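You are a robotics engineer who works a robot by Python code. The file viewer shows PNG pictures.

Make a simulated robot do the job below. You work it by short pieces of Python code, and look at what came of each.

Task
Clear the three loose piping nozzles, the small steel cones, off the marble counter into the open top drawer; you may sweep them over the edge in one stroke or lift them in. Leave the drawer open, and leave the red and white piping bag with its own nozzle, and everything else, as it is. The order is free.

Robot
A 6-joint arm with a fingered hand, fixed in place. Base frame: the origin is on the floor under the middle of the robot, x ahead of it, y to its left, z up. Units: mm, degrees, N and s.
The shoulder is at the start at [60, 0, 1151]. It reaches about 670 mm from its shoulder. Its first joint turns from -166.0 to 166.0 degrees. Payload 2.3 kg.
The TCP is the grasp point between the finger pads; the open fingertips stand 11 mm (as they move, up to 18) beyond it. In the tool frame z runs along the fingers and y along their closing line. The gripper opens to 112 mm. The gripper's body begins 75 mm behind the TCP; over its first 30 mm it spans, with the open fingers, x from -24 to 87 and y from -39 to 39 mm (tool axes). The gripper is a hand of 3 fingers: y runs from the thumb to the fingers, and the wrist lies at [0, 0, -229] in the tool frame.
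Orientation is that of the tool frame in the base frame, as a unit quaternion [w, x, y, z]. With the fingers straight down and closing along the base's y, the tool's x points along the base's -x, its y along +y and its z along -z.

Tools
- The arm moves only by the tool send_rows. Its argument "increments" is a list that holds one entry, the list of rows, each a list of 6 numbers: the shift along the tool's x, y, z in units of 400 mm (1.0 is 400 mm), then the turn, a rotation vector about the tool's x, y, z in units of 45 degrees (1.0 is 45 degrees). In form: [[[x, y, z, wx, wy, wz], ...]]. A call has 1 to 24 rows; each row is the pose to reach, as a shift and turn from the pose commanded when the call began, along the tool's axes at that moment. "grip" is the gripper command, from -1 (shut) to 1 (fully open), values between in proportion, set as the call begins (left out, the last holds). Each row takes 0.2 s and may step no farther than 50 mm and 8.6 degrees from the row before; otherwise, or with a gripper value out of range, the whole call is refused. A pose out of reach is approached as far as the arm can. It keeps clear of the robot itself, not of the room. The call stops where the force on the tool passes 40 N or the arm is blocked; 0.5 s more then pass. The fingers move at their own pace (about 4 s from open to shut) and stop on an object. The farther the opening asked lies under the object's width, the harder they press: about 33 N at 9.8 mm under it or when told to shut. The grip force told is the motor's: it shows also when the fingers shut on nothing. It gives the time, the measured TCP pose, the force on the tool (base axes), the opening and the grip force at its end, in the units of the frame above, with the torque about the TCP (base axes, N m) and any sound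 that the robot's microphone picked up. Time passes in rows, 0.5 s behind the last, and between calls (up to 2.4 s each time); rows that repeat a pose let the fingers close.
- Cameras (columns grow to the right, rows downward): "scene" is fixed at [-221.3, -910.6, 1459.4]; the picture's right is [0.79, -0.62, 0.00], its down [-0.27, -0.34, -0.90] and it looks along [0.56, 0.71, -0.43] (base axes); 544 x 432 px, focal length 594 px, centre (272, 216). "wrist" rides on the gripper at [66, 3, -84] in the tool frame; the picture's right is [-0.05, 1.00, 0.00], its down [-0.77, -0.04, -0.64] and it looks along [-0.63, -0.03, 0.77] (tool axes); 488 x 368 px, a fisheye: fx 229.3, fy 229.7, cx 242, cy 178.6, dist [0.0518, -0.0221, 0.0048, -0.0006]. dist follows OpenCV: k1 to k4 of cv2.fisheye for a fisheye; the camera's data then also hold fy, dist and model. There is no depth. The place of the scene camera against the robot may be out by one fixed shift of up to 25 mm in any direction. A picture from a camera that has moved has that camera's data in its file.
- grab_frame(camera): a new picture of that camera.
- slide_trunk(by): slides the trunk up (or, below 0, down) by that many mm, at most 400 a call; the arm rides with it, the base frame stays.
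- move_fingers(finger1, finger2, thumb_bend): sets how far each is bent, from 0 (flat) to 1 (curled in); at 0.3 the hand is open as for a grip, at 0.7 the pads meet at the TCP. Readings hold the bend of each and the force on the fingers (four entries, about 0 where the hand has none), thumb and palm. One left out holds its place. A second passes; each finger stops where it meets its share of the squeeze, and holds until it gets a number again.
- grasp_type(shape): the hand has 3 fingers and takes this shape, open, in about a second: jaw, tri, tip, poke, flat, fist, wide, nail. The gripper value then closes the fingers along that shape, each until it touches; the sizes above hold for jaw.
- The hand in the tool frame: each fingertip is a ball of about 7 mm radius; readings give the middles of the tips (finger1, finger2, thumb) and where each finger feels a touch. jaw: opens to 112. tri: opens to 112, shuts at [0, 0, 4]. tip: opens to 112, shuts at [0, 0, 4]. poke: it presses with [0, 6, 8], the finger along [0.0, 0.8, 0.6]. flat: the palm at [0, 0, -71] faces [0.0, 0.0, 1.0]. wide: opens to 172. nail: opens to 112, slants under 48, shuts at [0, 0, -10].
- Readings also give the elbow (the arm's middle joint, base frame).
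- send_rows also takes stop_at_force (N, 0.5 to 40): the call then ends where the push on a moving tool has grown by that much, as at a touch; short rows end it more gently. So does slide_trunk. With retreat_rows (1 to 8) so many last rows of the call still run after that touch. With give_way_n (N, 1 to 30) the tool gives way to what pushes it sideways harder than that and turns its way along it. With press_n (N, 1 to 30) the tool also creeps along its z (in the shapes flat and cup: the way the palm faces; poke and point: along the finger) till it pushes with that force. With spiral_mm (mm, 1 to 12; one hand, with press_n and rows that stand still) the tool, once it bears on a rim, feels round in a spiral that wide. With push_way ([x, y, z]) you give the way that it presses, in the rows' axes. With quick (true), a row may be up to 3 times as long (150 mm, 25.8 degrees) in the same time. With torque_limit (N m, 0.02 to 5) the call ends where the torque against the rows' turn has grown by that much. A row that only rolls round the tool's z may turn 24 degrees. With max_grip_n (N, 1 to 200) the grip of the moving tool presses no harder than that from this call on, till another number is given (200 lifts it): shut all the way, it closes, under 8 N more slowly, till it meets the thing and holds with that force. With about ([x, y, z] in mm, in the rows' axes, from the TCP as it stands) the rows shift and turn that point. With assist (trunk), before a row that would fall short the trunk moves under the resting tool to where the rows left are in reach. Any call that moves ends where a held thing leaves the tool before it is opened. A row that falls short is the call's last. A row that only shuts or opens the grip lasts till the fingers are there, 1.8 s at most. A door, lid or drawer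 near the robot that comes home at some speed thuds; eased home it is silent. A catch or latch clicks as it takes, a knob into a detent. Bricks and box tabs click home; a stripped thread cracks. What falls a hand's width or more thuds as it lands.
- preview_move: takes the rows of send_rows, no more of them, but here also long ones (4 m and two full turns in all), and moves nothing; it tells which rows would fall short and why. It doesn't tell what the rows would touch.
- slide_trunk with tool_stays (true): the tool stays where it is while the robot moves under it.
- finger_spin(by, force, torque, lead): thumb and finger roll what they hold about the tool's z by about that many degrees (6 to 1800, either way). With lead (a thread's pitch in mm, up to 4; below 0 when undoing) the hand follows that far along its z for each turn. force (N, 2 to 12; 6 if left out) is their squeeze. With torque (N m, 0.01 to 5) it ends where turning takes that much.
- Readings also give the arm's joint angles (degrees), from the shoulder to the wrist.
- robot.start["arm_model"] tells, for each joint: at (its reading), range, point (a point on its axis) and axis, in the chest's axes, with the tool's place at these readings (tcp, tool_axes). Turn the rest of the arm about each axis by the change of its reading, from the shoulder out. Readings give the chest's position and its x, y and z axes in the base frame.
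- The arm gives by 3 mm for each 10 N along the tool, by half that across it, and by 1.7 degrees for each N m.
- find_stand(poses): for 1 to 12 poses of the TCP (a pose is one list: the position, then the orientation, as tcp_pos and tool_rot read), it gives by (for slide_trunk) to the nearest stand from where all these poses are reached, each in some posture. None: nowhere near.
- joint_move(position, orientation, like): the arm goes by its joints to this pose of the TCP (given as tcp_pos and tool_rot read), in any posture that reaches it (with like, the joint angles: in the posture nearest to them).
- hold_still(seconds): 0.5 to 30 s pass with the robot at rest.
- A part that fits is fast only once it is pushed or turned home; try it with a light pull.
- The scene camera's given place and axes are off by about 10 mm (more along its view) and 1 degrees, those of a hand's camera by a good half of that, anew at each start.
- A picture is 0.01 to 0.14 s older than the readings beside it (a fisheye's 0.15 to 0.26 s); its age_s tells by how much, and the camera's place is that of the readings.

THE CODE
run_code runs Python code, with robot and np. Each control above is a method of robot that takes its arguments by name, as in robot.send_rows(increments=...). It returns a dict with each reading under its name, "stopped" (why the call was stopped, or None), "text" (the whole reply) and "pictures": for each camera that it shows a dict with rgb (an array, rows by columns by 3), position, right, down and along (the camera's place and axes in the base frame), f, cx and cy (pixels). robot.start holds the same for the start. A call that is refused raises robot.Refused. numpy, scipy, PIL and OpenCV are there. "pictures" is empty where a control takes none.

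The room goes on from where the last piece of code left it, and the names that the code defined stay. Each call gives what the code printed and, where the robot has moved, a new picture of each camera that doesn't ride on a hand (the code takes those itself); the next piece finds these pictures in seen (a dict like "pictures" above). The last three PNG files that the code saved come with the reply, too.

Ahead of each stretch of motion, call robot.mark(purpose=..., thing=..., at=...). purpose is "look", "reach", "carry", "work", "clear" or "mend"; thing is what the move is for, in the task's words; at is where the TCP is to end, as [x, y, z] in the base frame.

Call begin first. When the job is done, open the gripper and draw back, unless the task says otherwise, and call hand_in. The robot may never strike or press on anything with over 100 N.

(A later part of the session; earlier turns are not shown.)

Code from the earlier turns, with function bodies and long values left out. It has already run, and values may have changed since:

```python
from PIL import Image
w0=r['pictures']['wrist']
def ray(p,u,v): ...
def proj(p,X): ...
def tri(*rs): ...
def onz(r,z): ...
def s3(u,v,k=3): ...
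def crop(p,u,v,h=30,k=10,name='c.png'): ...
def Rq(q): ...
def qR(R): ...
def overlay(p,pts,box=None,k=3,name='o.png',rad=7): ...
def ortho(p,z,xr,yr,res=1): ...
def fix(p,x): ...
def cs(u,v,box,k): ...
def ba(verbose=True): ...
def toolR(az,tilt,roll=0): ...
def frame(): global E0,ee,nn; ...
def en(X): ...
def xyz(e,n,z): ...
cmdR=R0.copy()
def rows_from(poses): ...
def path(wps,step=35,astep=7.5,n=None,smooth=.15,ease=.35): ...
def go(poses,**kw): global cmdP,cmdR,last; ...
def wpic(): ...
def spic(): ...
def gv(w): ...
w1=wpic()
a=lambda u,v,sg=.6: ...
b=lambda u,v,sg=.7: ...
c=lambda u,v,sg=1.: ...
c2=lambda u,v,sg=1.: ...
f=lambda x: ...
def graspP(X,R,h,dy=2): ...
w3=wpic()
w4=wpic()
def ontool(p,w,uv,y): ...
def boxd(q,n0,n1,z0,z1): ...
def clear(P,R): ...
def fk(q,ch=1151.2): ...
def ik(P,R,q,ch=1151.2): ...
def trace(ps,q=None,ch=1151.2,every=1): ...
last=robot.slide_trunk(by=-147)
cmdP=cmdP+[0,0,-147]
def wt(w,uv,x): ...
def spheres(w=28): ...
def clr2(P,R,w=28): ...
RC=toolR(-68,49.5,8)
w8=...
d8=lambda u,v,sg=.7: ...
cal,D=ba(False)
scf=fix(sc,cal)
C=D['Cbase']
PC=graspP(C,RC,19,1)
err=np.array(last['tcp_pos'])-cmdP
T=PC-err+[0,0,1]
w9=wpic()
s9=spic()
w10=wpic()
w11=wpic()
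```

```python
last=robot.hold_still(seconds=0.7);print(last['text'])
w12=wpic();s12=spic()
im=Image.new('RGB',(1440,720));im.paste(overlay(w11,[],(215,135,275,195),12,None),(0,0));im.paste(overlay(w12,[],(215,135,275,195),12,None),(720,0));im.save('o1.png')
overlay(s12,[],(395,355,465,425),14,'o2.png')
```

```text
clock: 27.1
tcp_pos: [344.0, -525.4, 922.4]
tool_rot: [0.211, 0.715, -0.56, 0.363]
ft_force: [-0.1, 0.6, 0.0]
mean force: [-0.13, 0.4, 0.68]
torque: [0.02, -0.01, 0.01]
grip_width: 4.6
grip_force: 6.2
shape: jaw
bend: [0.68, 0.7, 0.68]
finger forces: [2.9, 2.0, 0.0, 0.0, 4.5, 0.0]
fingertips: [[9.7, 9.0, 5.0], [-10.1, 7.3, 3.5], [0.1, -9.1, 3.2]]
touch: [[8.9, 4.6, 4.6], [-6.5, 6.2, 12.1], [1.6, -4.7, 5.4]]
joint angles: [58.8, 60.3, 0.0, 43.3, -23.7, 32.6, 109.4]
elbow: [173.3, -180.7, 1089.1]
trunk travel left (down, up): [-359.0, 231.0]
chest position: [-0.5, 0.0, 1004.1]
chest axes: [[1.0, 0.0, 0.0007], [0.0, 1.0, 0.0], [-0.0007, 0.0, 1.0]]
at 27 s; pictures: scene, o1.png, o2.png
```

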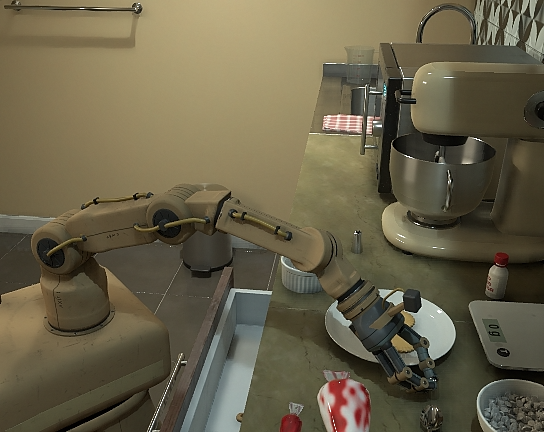

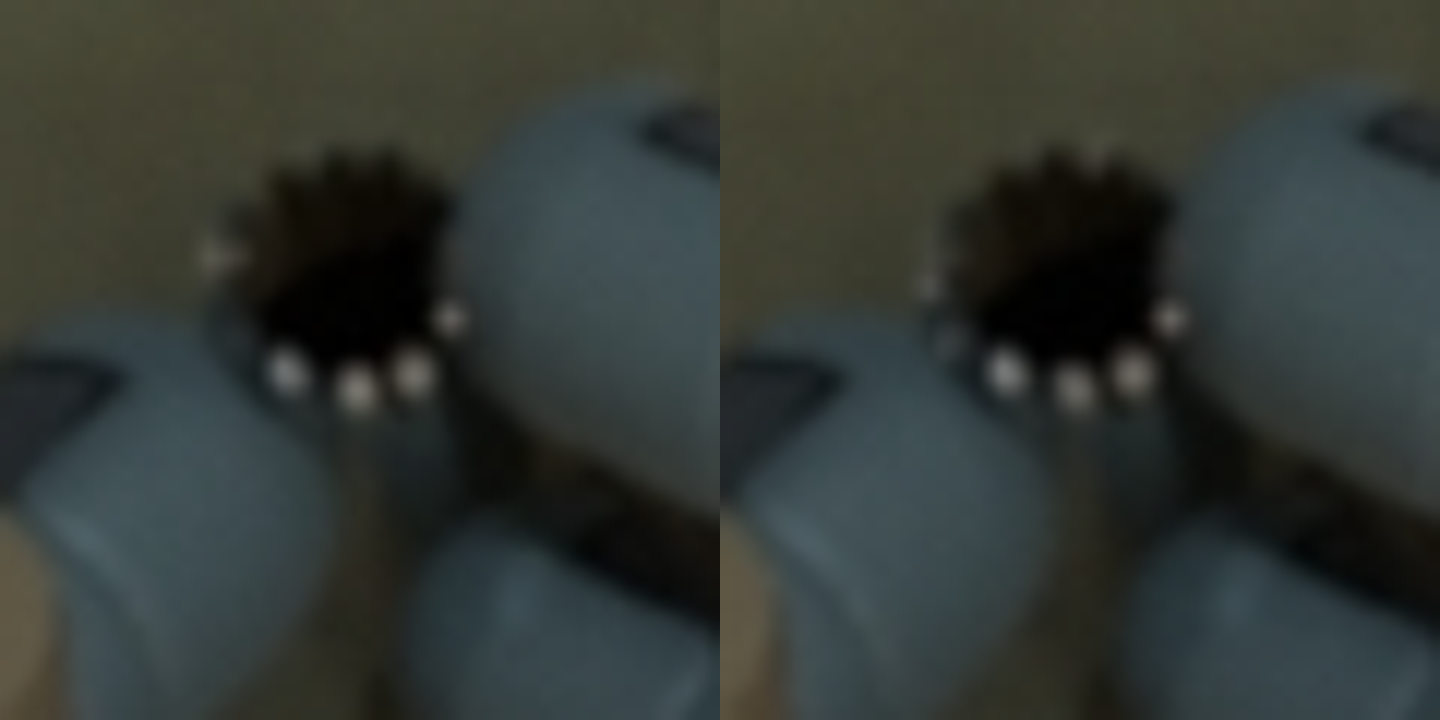

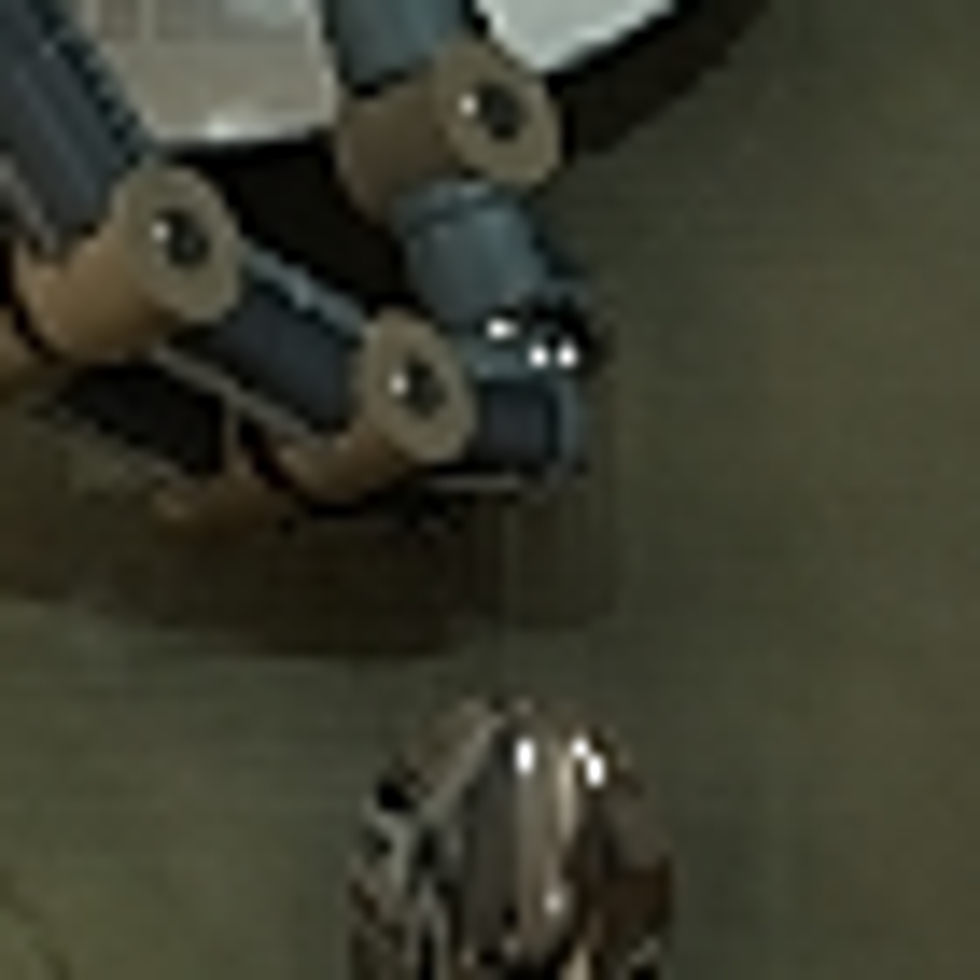

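```python
RD2=toolR(-50,17);PD2=xyz(-70,-31,807)
ps=path([(cmdP+[-6,14,48],toolR(-67,48,7)),(xyz(-72,-40,955),toolR(-53,17)),(xyz(-70,-39,865),RD2),(PD2,RD2)],step=24,astep=6,smooth=.06,ease=.7,n=24)
print(np.array([np.r_[en(P),clear(P,R),clr2(P,R,5)[1:]] for P,R in ps]));trace(ps,ch=1004,every=3)
pv=robot.preview_move(increments=[rows_from(ps)])['text'];print(pv)
if pv.startswith('every'):
    robot.mark(purpose='carry',thing='second piping nozzle into the open top drawer',at=PD2.tolist())
    go(ps)
    w13=wpic();s13=spic();print(en(w13['P']),clear(w13['P'],w13['R']))
    overlay(fix(s13,cal),w13['tips'],(150,260,330,432),6,'o2.png')
```

```text
[[-175.8  230.8  929.7    5.6  236.4  243.7   10.    14.1]
 [-174.7  227.9  939.4   15.4  241.5  247.4   19.2   17.8]
 [-173.   223.5  950.7   26.8  244.1  251.6   26.5   23.4]
 [-170.1  216.   960.7   37.1  244.6  253.9   30.6   28.9]
 [-165.5  204.1  967.4   44.1  241.3  252.6   33.1   32.9]
 [-158.8  186.8  968.7   45.9  232.6  243.9   32.2   32.9]
 [-150.9  165.9  967.5   45.3  220.4  232.    30.3   30. ]
 [-142.3  143.5  966.1   44.6  206.5  220.6   29.9   30.4]
 [-133.2  119.7  964.7   43.9  193.5  206.2   32.2   38.2]
 [-123.7   94.9  963.2   43.2  179.5  190.5   33.4   48.8]
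 [-113.9   69.4  961.6   42.5  162.   172.    40.7   64.3]
 [-104.    43.5  960.1   41.8  142.8  151.7   55.3   84.5]
 [ -94.1   17.7  958.5   41.1  121.2  133.5   74.8  107.4]
 [ -84.3   -7.8  957.    45.   101.4  118.6   95.8  131.4]
 [ -76.3  -28.5  951.3   46.6   84.2  105.3  111.6  149.3]
 [ -72.1  -38.4  936.    37.3   66.3   88.   117.6  155.3]
 [ -71.1  -39.5  913.3   22.5   49.7   66.5  118.   153.5]
 [ -70.6  -39.3  891.    19.7   40.9   47.2  121.1  152.5]
 [ -70.2  -38.4  870.7   18.7   35.    33.7  125.6  151. ]
 [ -70.1  -36.9  852.7   23.6   29.5   29.2  129.5  150.9]
 [ -70.   -35.2  837.3   27.7   28.9   25.3  127.3  151.9]
 [ -70.   -33.4  824.4   18.4   26.1   21.7  125.4  153.5]
 [ -70.   -32.   814.3    8.3   21.2   20.5  124.8  155.4]
 [ -70.   -31.   807.     0.9   14.4   21.5  124.7  157.1]]
1 [ 342.1 -521.2  929.7] [ 59.   56.9   0.   47.7 -22.8  31.5 108.9] 0.0
4 [ 335.8 -506.7  960.7] [ 59.1  50.3   0.   51.  -20.4  36.8 102.1] 0.0
7 [ 314.3 -457.6  967.5] [ 59.5  36.4   0.   70.3 -15.6  36.8  94.5] 0.0
10 [ 283.7 -387.9  963.2] [ 59.7  22.2   0.   89.4 -11.6  40.7  84.1] 0.0
13 [ 250.5 -312.2  958.5] [ 59.2   9.3   0.  104.3 -11.4  49.3  74.4] 0.0
16 [ 226.7 -256.8  936. ] [ 58.2   2.3   0.  116.8 -10.9  51.   69.3] 0.0
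19 [ 228.1 -255.5  870.7] [ 58.4  10.8   0.  126.   -2.4  30.6  69.8] 0.0
22 [ 231.8 -258.9  824.4] [ 58.1  20.4   0.  128.1   5.2  17.   68.7] 0.0
24 [ 233.5 -260.6  807. ] [ 58.   24.5   0.  128.1   9.7  12.4  66.6] 0.0
every row is in reach
fingertips at the last pose, as now bent (base frame): [[236.0, -277.0, 805.0], [225.0, -261.0, 800.0], [243.0, -258.0, 804.0]]
clock: 27.9
tcp_pos: [342.4, -519.5, 941.3]
tool_rot: [0.209, 0.721, -0.556, 0.357]
ft_force: [-0.8, -0.2, 0.4]
torque: [0.0, -0.01, 0.01]
grip_width: 0.0
grip_force: 0.9
shape: jaw
bend: [0.71, 0.71, 0.71]
finger forces: [0.0, 0.1, 0.0, 0.0, 0.0, 0.0]
fingertips: [[10.0, 4.7, 4.3], [-10.0, 4.3, 4.1], [0.7, -5.1, 1.7]]
joint angles: [58.9, 56.9, 0.0, 44.1, -22.2, 36.2, 105.2]
elbow: [168.4, -178.3, 1101.6]
joints allow a turn about the tool's z of: [60.0, -270.0]
trunk travel left (down, up): [-359.0, 231.0]
chest position: [-0.4, -0.1, 1004.1]
chest axes: [[1.0, 0.0, 0.0006], [0.0, 1.0, 0.0001], [-0.0006, -0.0001, 1.0]]
stopped in row 3: the held thing left the tool; the commanded pose is now the measured one
cmd [ 342.4 -519.5  941.3] ang err [0. 0. 0.]
[-174.4  229.8  941.3] [ 17.4 244.4 250.3]
at 28 s; pictures: scene, o2.png
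```

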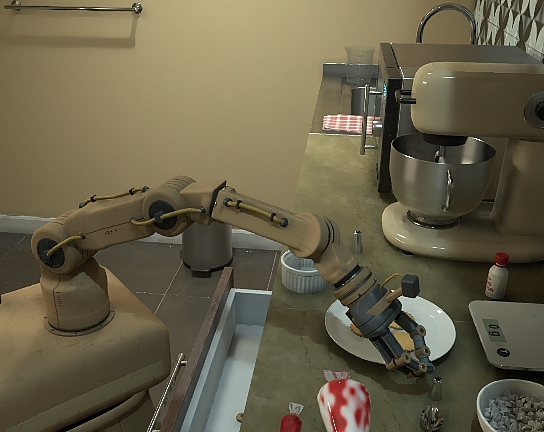

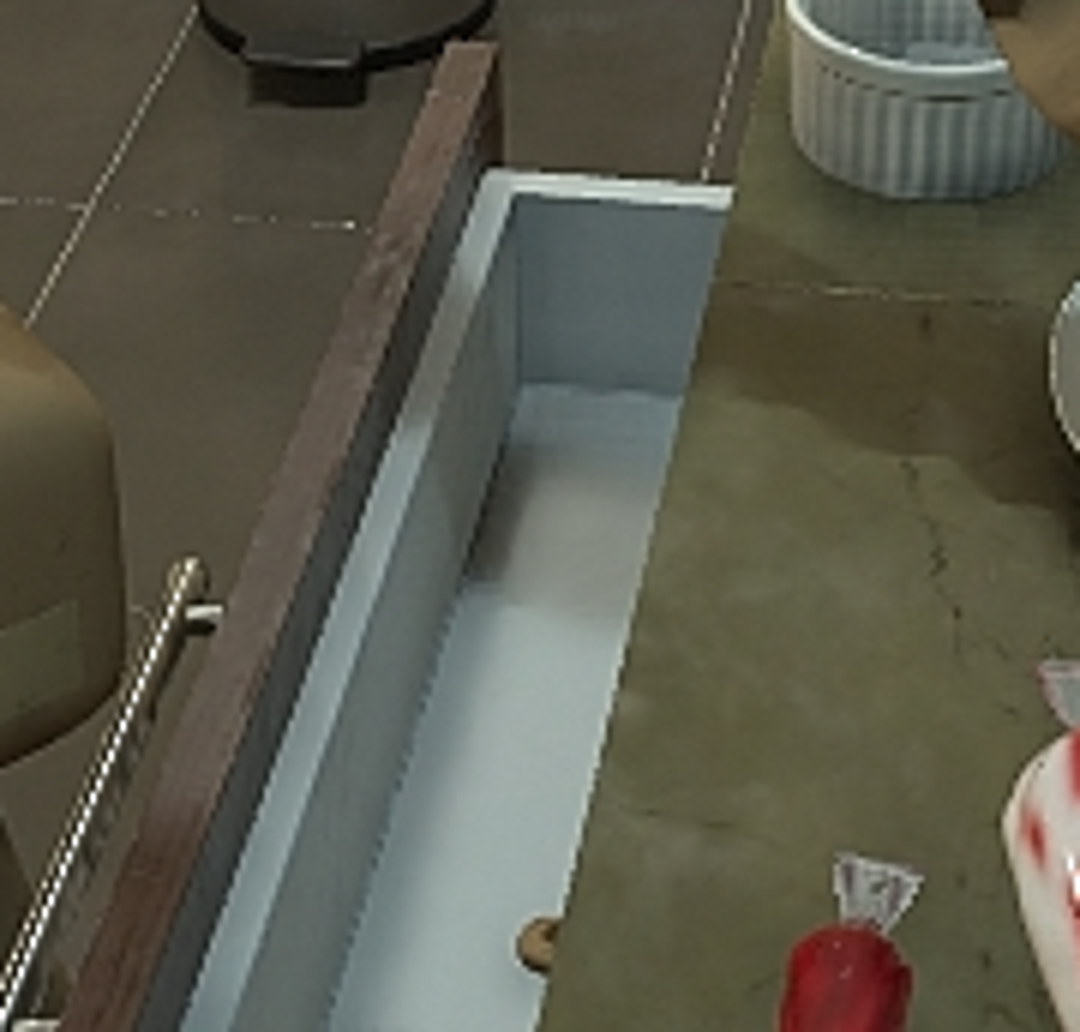

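```python
overlay(fix(w13,cal),[C,D['Ctip']],(130,60,370,240),6,'o1.png',rad=9)
overlay(s13,[],(395,355,465,425),14,'o2.png')
```

```text
at 28 s; pictures: o1.png, o2.png
```

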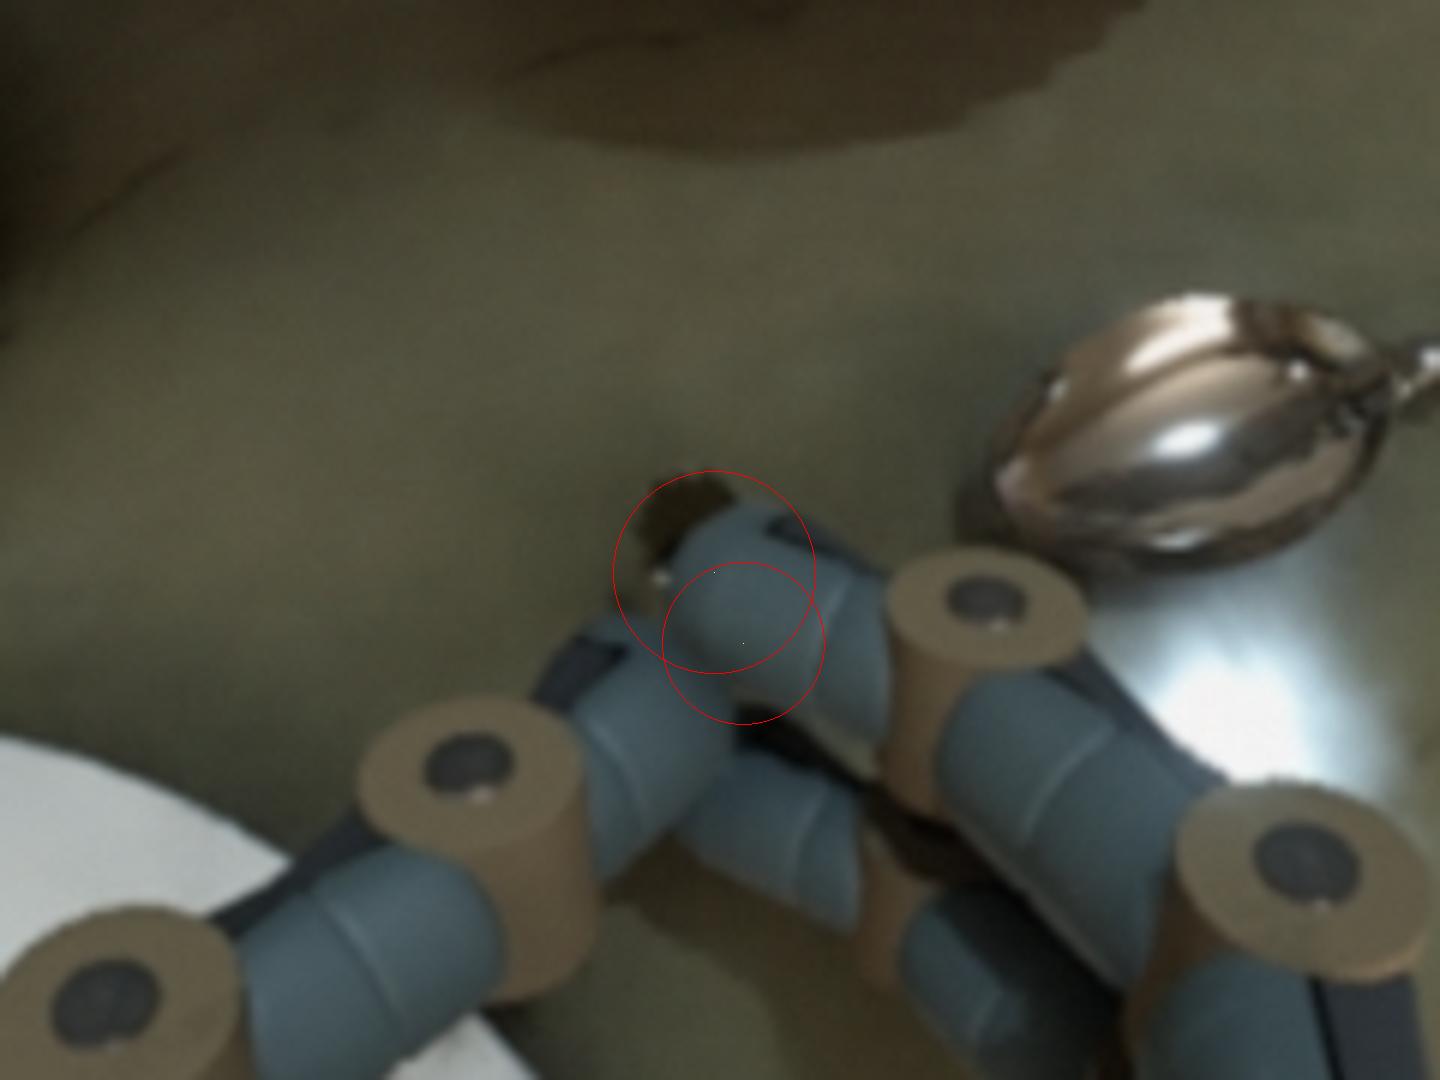

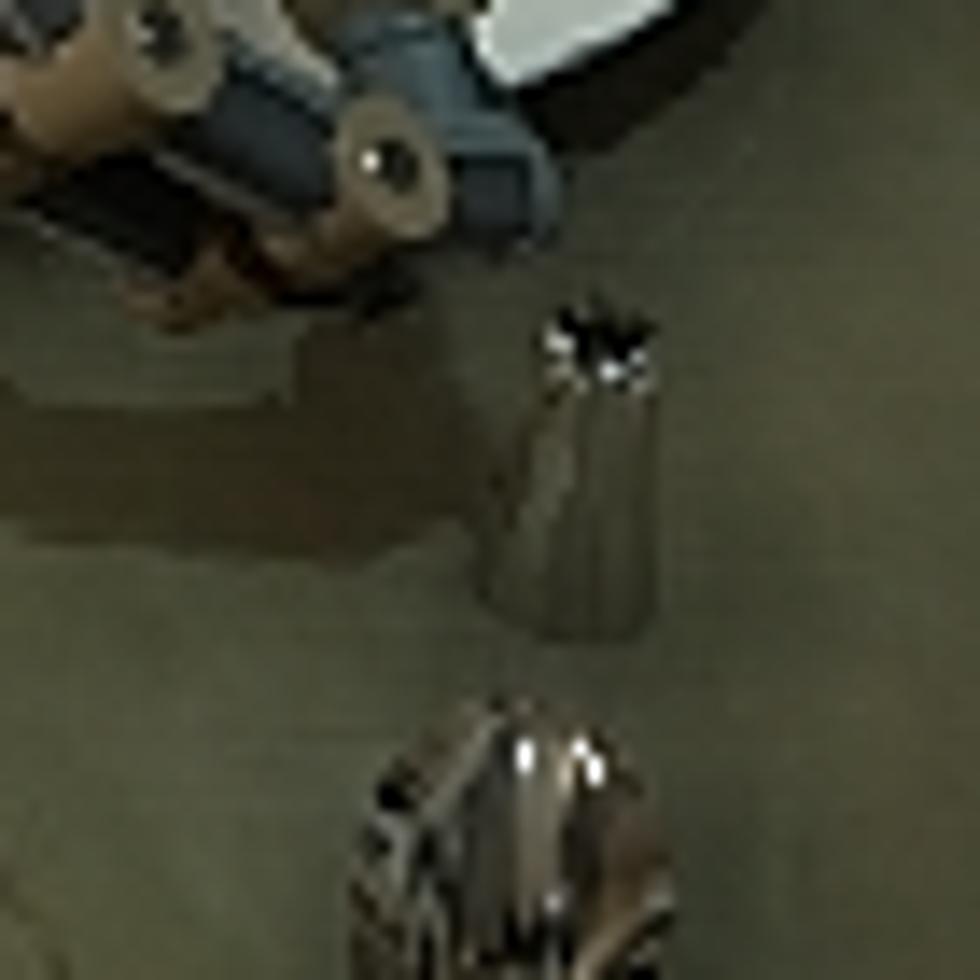

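```python
def rel(w,uv,ztop):
    X=onz(ray(fix(w,cal),*uv),ztop);y=w['R'][:,1].copy();y[2]=0;y/=np.linalg.norm(y);o=np.array([-y[1],y[0],0]);c_=w['P']+w['R']@[0,0,4]
    return X,round((X-c_)@o,1),round((X-c_)@y,1)
print('w9',rel(w9,cs(688,525,(130,90),6),931.3));print('w10',rel(w10,cs(700,470,(130,90),6),931.3));print('w12',rel(w12,cs(682,408,(130,90),6),931.3))
print('now',rel(w13,cs(692,528,(130,60),6),931.3),onz(ray(scf,*cs(602,345,(395,355),14)),931.3),onz(ray(scf,*cs(568,592,(395,355),14)),900.5))
C2=onz(ray(scf,*cs(602,345,(395,355),14)),931.3)
for az in(-66,-72):
  for t in(50,51.5,53):
    for ro in(-6,0):
        R=toolR(az,t,ro);P=graspP(C2,R,17.5,0)
        print(az,t,ro,clr2(P,R,26),ik(P,R,last['joint angles'],1004)[0],robot.preview_move(increments=[rows_from([(P,R)])])['text'][:22])
```

```text
w9 (array([ 344.1, -530.1,  931.3]), np.float64(-3.1), np.float64(0.6))
w10 (array([ 344.9, -530.7,  931.3]), np.float64(2.0), np.float64(1.0))
w12 (array([ 347.2, -534.8,  931.3]), np.float64(6.9), np.float64(-0.1))
now (array([ 349. , -536.4,  931.3]), np.float64(15.1), np.float64(-1.1)) [ 350.  -541.   931.3] [ 350.9 -541.1  900.5]
-66 50 -6 [ 4.2  0.4 27.7] [ 60.1  66.    0.   32.6 -18.1  36.9  85.7] every row is in reach

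-66 50 0 [ 2.6  2.9 24.7] [ 60.1  66.    0.   32.6 -18.1  36.9  91.7] every row is in reach

-66 51.5 -6 [ 4.1  0.  26.8] [ 60.   63.4   0.   39.2 -18.3  30.6  89.4] every row is in reach

-66 51.5 0 [ 2.4  2.5 23.9] [ 60.   63.4   0.   39.2 -18.3  30.6  95.4] every row is in reach

-66 53 -6 [ 3.9 -0.4 26. ] [ 60.   61.6   0.   44.1 -19.4  25.3  93.3] every row is in reach

-66 53 0 [ 2.2  2.  23.2] [ 60.   61.6   0.   44.1 -19.4  25.3  99.3] every row is in reach

-72 50 -6 [ 4.2  1.5 26.6] [ 57.6  69.5   0.   25.4 -29.5  43.4  96.8] every row is in reach

-72 50 0 [ 2.6  4.1 24.1] [ 57.6  69.5   0.   25.4 -29.5  43.4 102.8] every row is in reach

-72 51.5 -6 [ 4.1  1.1 25.8] [ 57.5  65.7   0.   34.4 -31.5  36.1 103.2] every row is in reach

-72 51.5 0 [ 2.4  3.7 23.3] [ 57.5  65.7   0.   34.4 -31.5  36.1 109.2] every row is in reach

-72 53 -6 [ 3.9  0.7 25. ] [ 57.4  63.5   0.   40.2 -34.5  30.8 109.3] every row is in reach

-72 53 0 [ 2.2  3.2 22.6] [ 57.4  63.5   0.   40.2 -34.5  30.8 115.3] every row is in reach
at 28 s; pictures: scene
```

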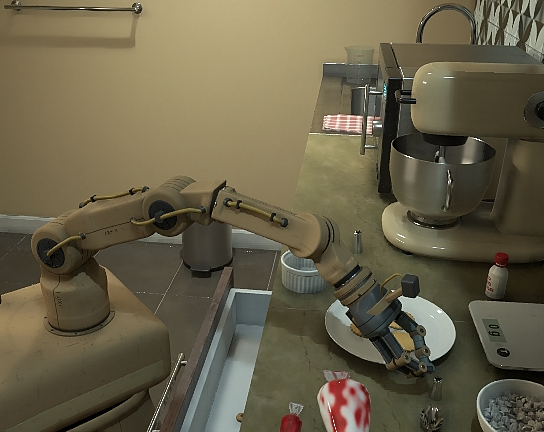

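```python
RC=toolR(-69,50.5,-2);PC=np.array([349.3,-540.4,918.])-RC@[0,0,4]
T=PC-np.array([0.9,-2,-0.7])
robot.mark(purpose='mend',thing='second piping nozzle, which slipped from the fingers',at=PC.tolist())
ps=[(cmdP,cmdR)]*2+path([(T,RC)],n=5,ease=.9)
go(ps,grip=gv(27))
w14=wpic();s14=spic()
print(PC,clr2(w14['P'],w14['R'],26),w14['tips'])
overlay(fix(w14,cal),[],(130,90,370,270),6,'o1.png',rad=9)
overlay(fix(s14,cal),w14['tips'],(360,320,480,432),8,'o2.png')
```

```text
clock: 30.4
tcp_pos: [347.5, -536.9, 922.0]
tool_rot: [0.247, 0.754, -0.5, 0.348]
ft_force: [-0.6, 1.1, -0.2]
torque: [0.02, 0.01, -0.01]
grip_width: 27.8
grip_force: 0.0
shape: jaw
bend: [0.61, 0.61, 0.6]
finger forces: [0.0, 0.0, 0.0, 0.0, 0.0, 0.0]
fingertips: [[10.1, 19.8, 4.2], [-10.1, 20.1, 3.7], [0.2, -21.4, 3.3]]
joint angles: [59.0, 65.5, 0.0, 33.8, -24.0, 36.3, 97.8]
elbow: [173.7, -190.6, 1073.2]
joints allow a turn about the tool's z of: [70.0, -270.0]
trunk travel left (down, up): [-359.0, 231.0]
chest position: [-0.3, -0.2, 1004.1]
chest axes: [[1.0, 0.0, 0.0005], [0.0, 1.0, 0.0002], [-0.0005, -0.0002, 1.0]]
cmd [ 347.3 -535.5  921.2] ang err [0.1 0.  0.1]
[ 348.2 -537.5  920.5] [ 4.7  3.6 24.5] [array([ 333. , -553.3,  927.6]), array([ 327.3, -541.3,  912.3]), array([ 368.3, -531.3,  919.5])]
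at 30 s; pictures: scene, o1.png, o2.png
```

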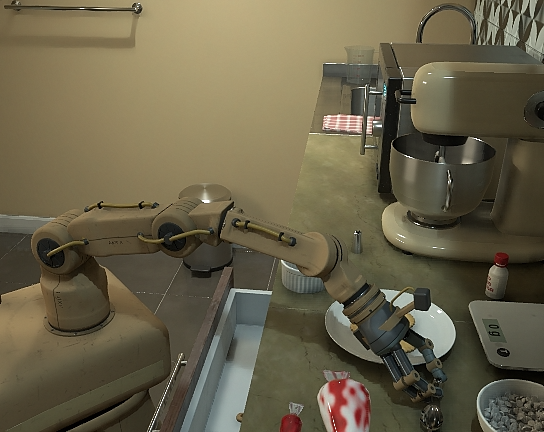

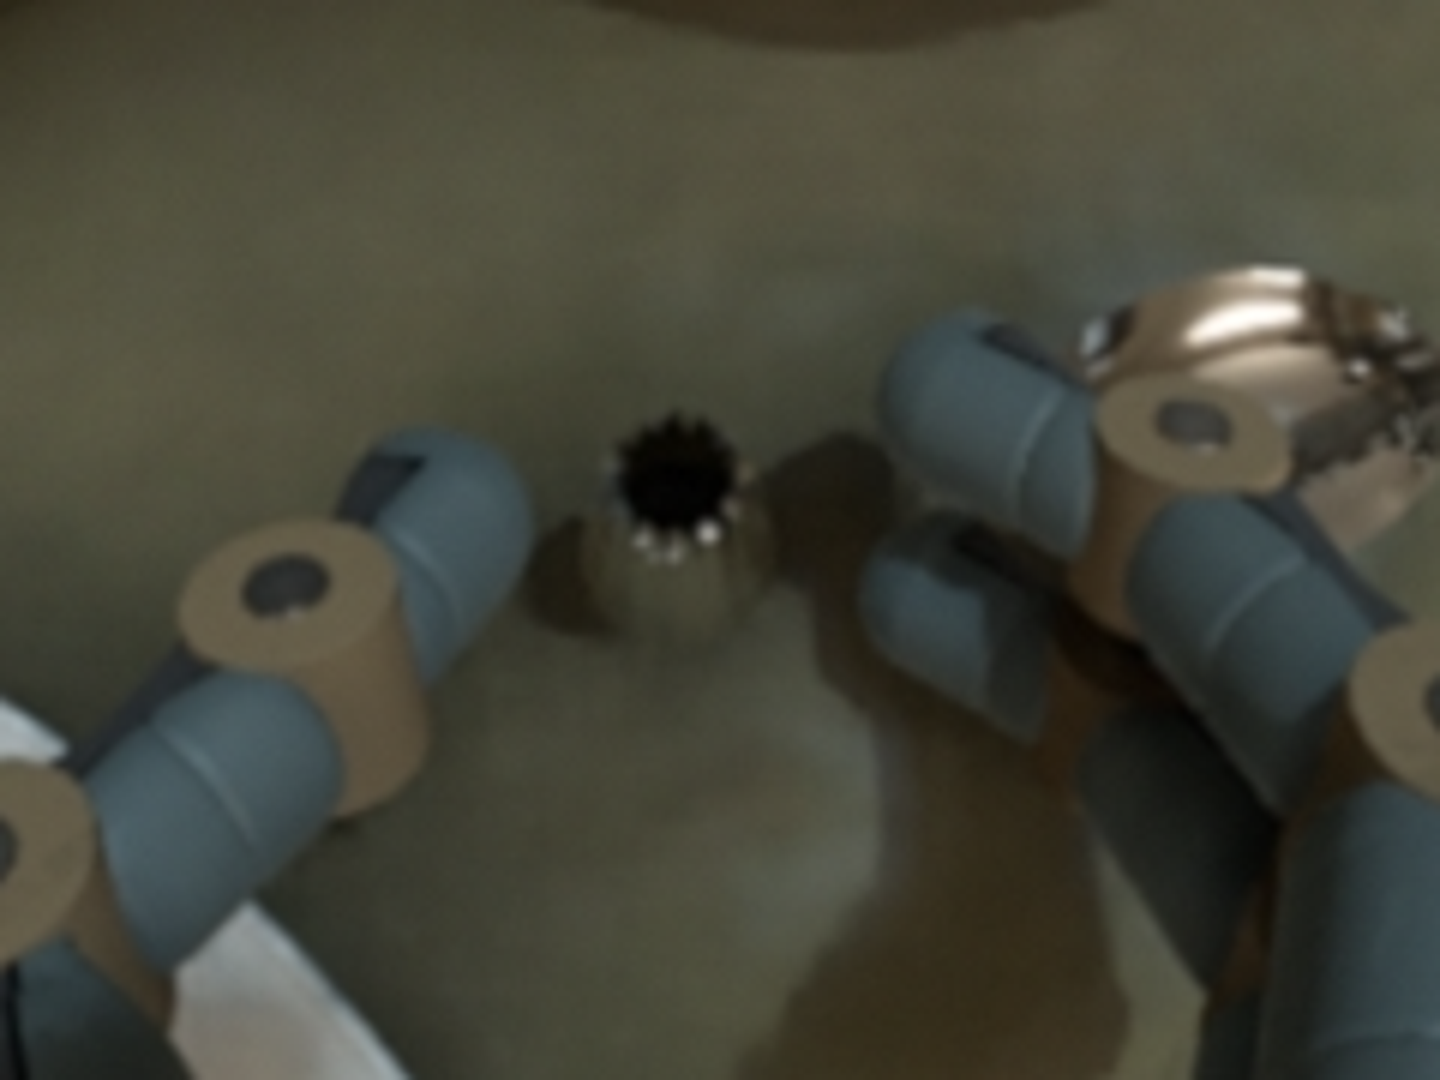

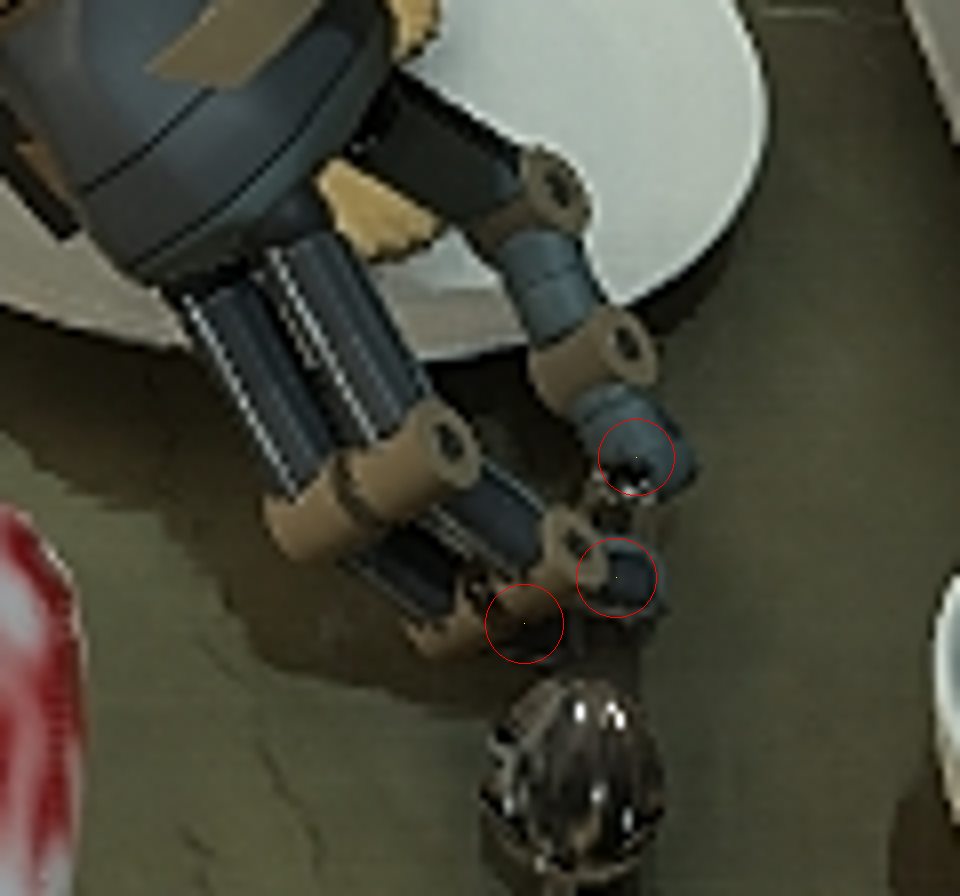

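```python
X,d_,y_=rel(w14,cs(677,485,(130,90),6),931.3);print(X,d_,y_)
yv=RC[:,1].copy();yv[2]=0;yv/=np.linalg.norm(yv);ov=np.array([-yv[1],yv[0],0])
go([(cmdP+ov*(d_+2)+yv*(y_+.3)+[0,0,-1.8],RC)],grip=gv(20))
w15=wpic()
overlay(fix(w15,cal),[],(130,90,370,270),6,'o1.png',rad=9)
```

```text
[ 348.5 -537.6  931.3] -2.0 -0.7
clock: 31.0
tcp_pos: [347.9, -536.8, 920.9]
tool_rot: [0.247, 0.754, -0.5, 0.348]
ft_force: [1.6, 0.5, 0.4]
torque: [-0.02, 0.0, 0.03]
grip_width: 25.4
grip_force: 0.0
shape: jaw
bend: [0.62, 0.62, 0.61]
finger forces: [0.0, 0.0, 0.0, 0.0, 0.0, 0.1]
fingertips: [[9.9, 19.2, 4.3], [-9.9, 17.5, 3.4], [0.4, -18.4, 3.2]]
joint angles: [58.9, 65.2, 0.0, 34.8, -24.2, 35.5, 98.5]
elbow: [175.0, -190.5, 1071.4]
joints allow a turn about the tool's z of: [70.0, -270.0]
trunk travel left (down, up): [-359.0, 231.0]
chest position: [-0.4, -0.2, 1004.1]
chest axes: [[1.0, 0.0, 0.0006], [0.0, 1.0, 0.0002], [-0.0006, -0.0002, 1.0]]
cmd [ 347.7 -535.4  919.4] ang err [0.1 0.  0.1]
at 31 s; pictures: scene, o1.png
```

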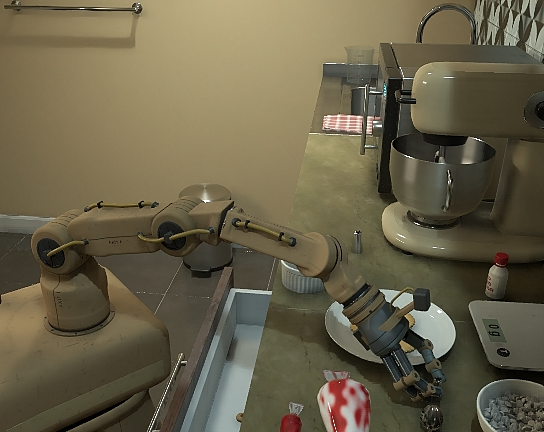

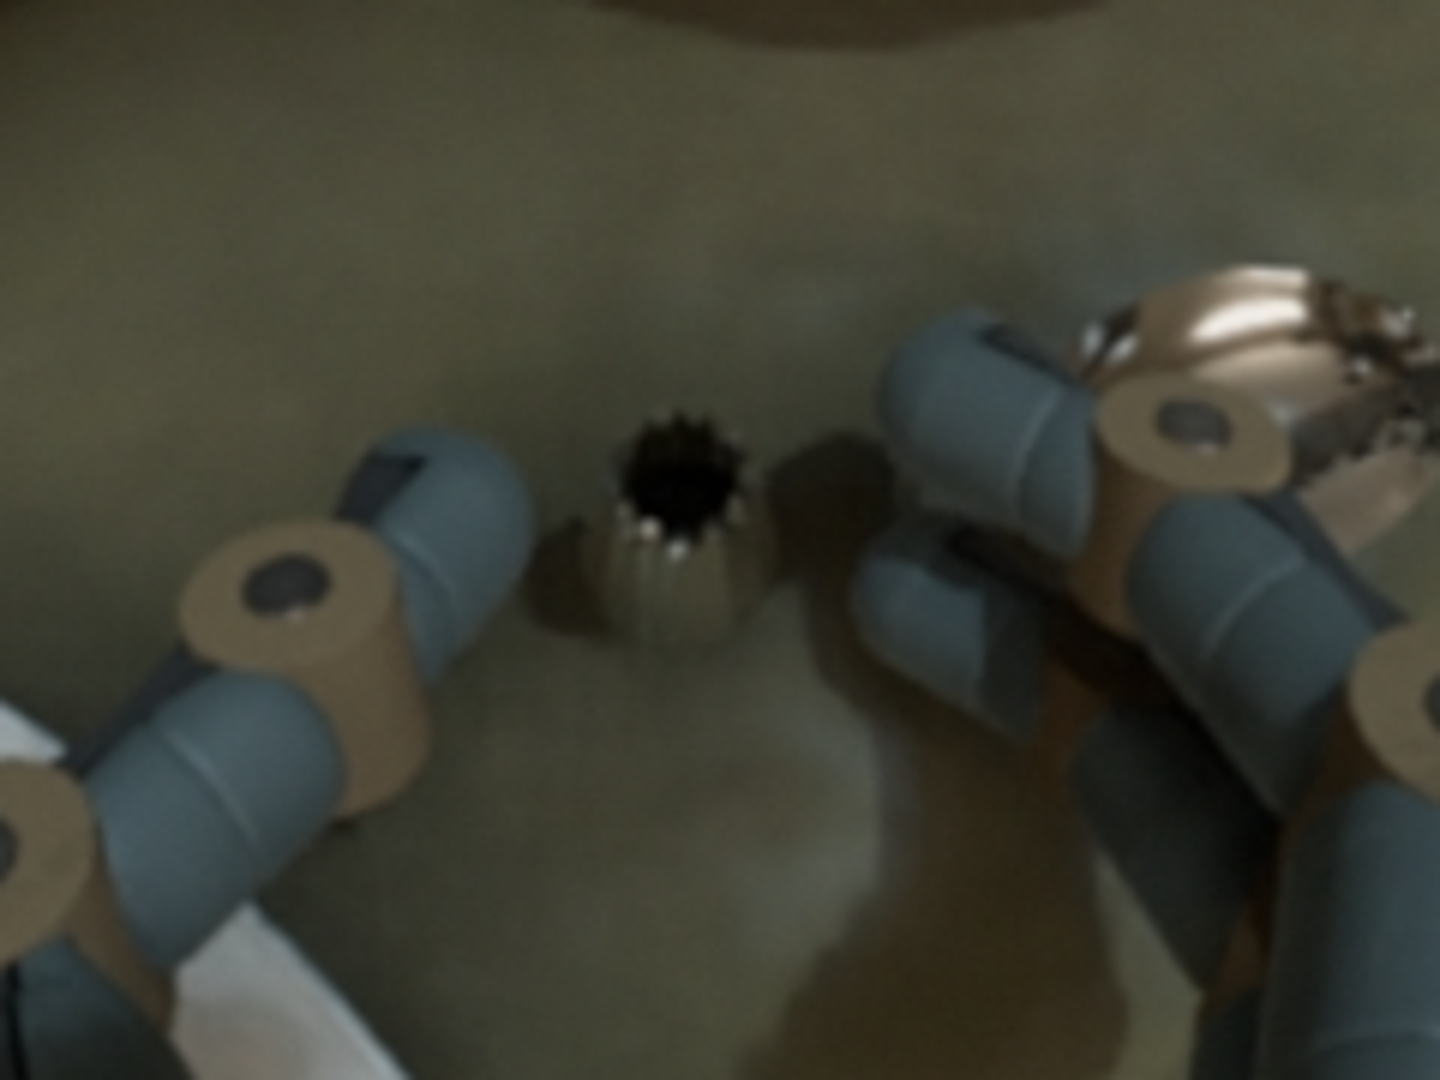

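```python
for nm,w in[('w0',w0),('w1',w1),('w3',w3),('w4',w4),('w8',w8),('w9',w9),('w10',w10),('w12',w12),('w13',w13),('w14',w14),('w15',w15)]:
    print(nm,w['R'].T@(w['position']-w['P']),np.round(w['R'].T@w['along']*100,2),np.round(w['R'].T@w['right']*100,2))
print(rel(w15,cs(680,485,(130,90),6),931.3))
```

```text
w0 [ 64.7   2.5 -83.9] [-63.4  -3.   77.3] [-4.7 99.9  0.1]
w1 [ 68.8   2.4 -82.5] [-63.6  -2.8  77.1] [-4.5 99.9 -0.1]
w3 [ 66.2   3.2 -84.5] [-63.6  -3.1  77.1] [-4.8 99.9  0.1]
w4 [ 66.8   4.8 -83.1] [-63.6  -2.9  77.1] [-4.7 99.9 -0.1]
w8 [ 67.5   3.2 -84. ] [-63.5  -3.   77.2] [-4.8 99.9 -0.1]
w9 [ 68.6   2.4 -84.9] [-63.5  -2.7  77.2] [-4.6 99.9 -0.2]
w10 [ 68.5   2.1 -83.1] [-63.4  -3.1  77.3] [-4.8 99.9  0. ]
w12 [ 68.6   2.1 -83. ] [-63.4  -3.   77.2] [-4.8 99.9 -0. ]
w13 [ 67.6   2.8 -85.1] [-63.6  -3.2  77.1] [-4.5 99.9  0.5]
w14 [ 65.7   3.7 -83.9] [-63.3  -3.2  77.3] [-4.5 99.9  0.4]
w15 [ 67.2   3.4 -83.9] [-63.2  -3.1  77.4] [-4.6 99.9  0.2]
(array([ 349.3, -538.6,  931.3]), np.float64(-0.9), np.float64(-0.6))
at 31 s; pictures: none, as the robot has not moved
```

```python
T=cmdP+ov*1.7
go([(T,RC)]*7,grip=-1,max_grip_n=3.5)
w16=wpic();s16=spic()
overlay(w16,[],(130,90,370,270),6,'o1.png',rad=9)
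overlay(s16,[],(395,355,465,425),14,'o2.png')
```

```text
clock: 32.8
tcp_pos: [347.2, -538.1, 919.7]
tool_rot: [0.247, 0.754, -0.5, 0.348]
ft_force: [0.0, -1.0, 0.8]
mean force: [-0.05, -0.07, 0.33]
torque: [0.01, -0.02, -0.01]
grip_width: 9.3
grip_force: 3.4
shape: jaw
bend: [0.69, 0.67, 0.66]
finger forces: [1.2, 1.0, 0.0, 0.0, 2.2, 0.0]
fingertips: [[10.2, 8.8, 3.9], [-9.8, 11.4, 4.2], [0.7, -12.9, 3.3]]
touch: [[7.8, 4.3, 2.8], [-7.9, 6.5, 6.1], [-0.2, -5.9, 4.7]]
joint angles: [58.9, 66.3, 0.0, 32.7, -24.0, 36.8, 97.6]
elbow: [171.6, -190.4, 1067.8]
joints allow a turn about the tool's z of: [70.0, -270.0]
trunk travel left (down, up): [-359.0, 231.0]
chest position: [-0.4, -0.2, 1004.1]
chest axes: [[1.0, 0.0, 0.0006], [0.0, 1.0, 0.0002], [-0.0006, -0.0002, 1.0]]
cmd [ 348.3 -536.9  919.4] ang err [0.1 0.  0.1]
at 33 s; pictures: scene, o1.png, o2.png
```

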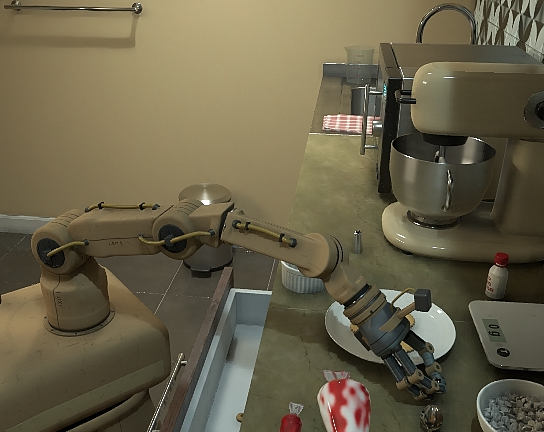

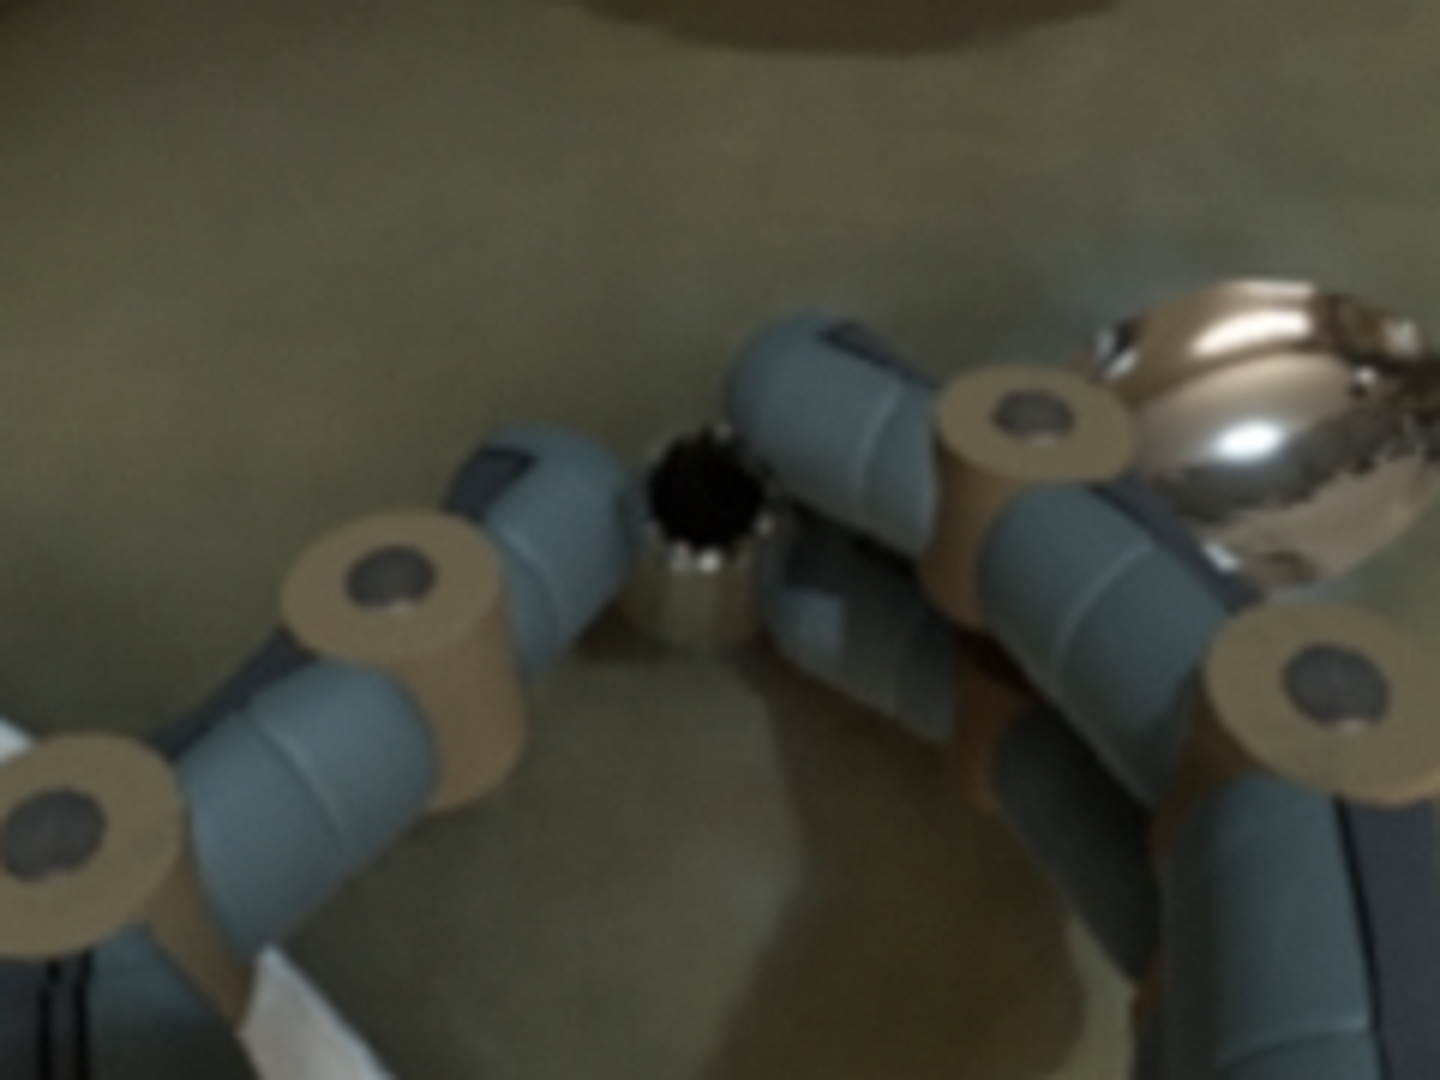

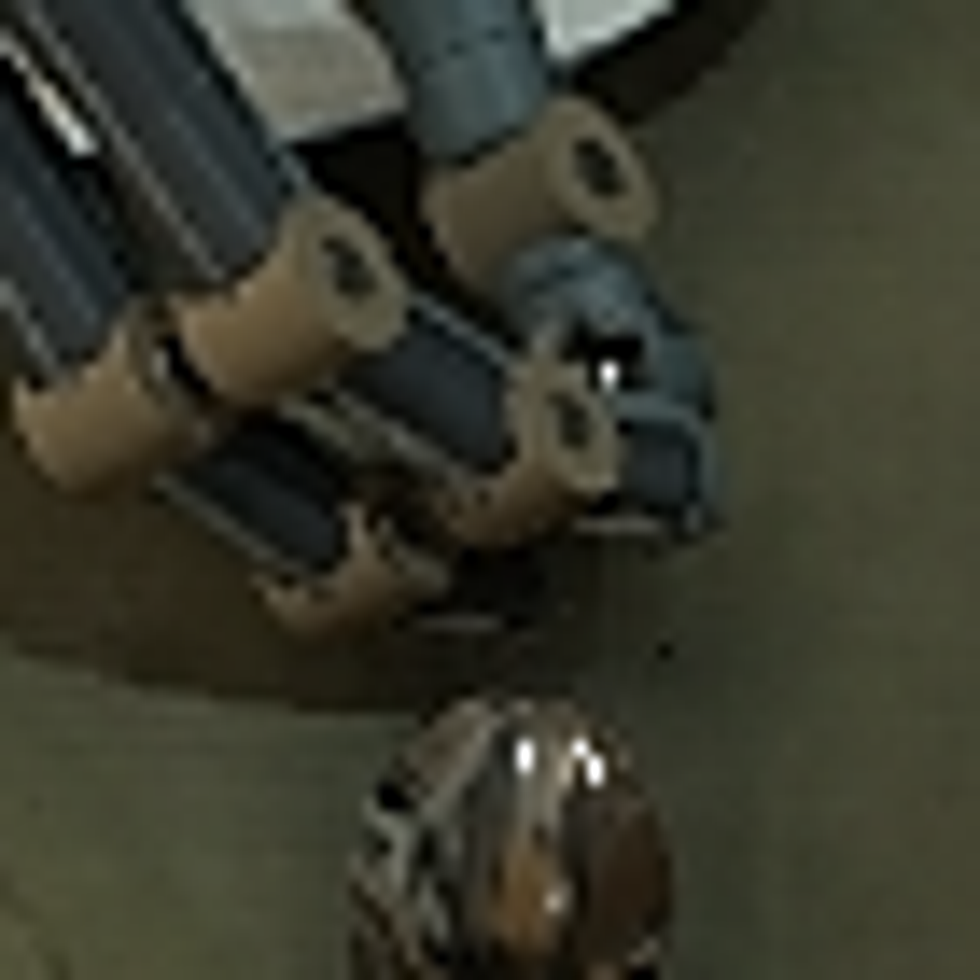

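```python
ps=path([(cmdP+[-5,12,50],toolR(-68,49.5,-2)),(xyz(-72,-40,955),toolR(-53,17)),(xyz(-70,-39,865),RD2),(PD2,RD2)],step=24,astep=6,smooth=.06,ease=.8,n=24)
print(np.array([np.r_[clear(P,R),clr2(P,R,9)[1:]] for P,R in ps]).min(0),max(np.linalg.norm(p[0]-q[0]) for p,q in zip(ps,ps[1:])))
pv=robot.preview_move(increments=[rows_from(ps)])['text'];print(pv)
if pv.startswith('every'):
    robot.mark(purpose='carry',thing='second piping nozzle into the open top drawer',at=PD2.tolist())
    go(ps)
    w17=wpic();s17=spic();print(en(w17['P']),clear(w17['P'],w17['R']))
    overlay(fix(s17,cal),w17['tips'],(150,260,330,432),6,'o2.png')
```

```text
[ 0.9 14.4 20.7  6.3 25.3] 29.937318886914824
every row is in reach
fingertips at the last pose, as now bent (base frame): [[233.0, -275.0, 807.0], [218.0, -262.0, 801.0], [243.0, -254.0, 805.0]]
clock: 37.9
tcp_pos: [231.2, -261.2, 807.7]
tool_rot: [0.061, 0.897, -0.416, 0.136]
ft_force: [-0.3, -0.5, -0.1]
torque: [0.02, 0.02, 0.01]
grip_width: 6.3
grip_force: 3.1
shape: jaw
bend: [0.71, 0.68, 0.68]
finger forces: [0.7, 1.8, 0.0, 0.0, 2.1, 0.0]
fingertips: [[9.7, 6.4, 3.6], [-10.4, 10.2, 3.3], [-0.2, -9.9, 3.0]]
touch: [[4.0, 3.8, 3.1], [-7.1, 6.4, 4.3], [-1.3, -4.0, 3.4]]
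joint angles: [58.6, 24.3, 0.0, 128.0, 11.1, 12.8, 64.2]
elbow: [122.0, -107.0, 1198.8]
joints allow a turn about the tool's z of: [110.0, -240.0]
trunk travel left (down, up): [-359.0, 231.0]
chest position: [-0.6, 0.3, 1004.1]
chest axes: [[1.0, 0.0, 0.0008], [0.0, 1.0, -0.0003], [-0.0008, 0.0003, 1.0]]
cmd [ 233.5 -260.6  807. ] ang err [ 0.3  0.1 -0.2]
[-72.  -32.2 807.7] [ 1.7 14.9 20.5]
at 38 s; pictures: scene, o2.png
```

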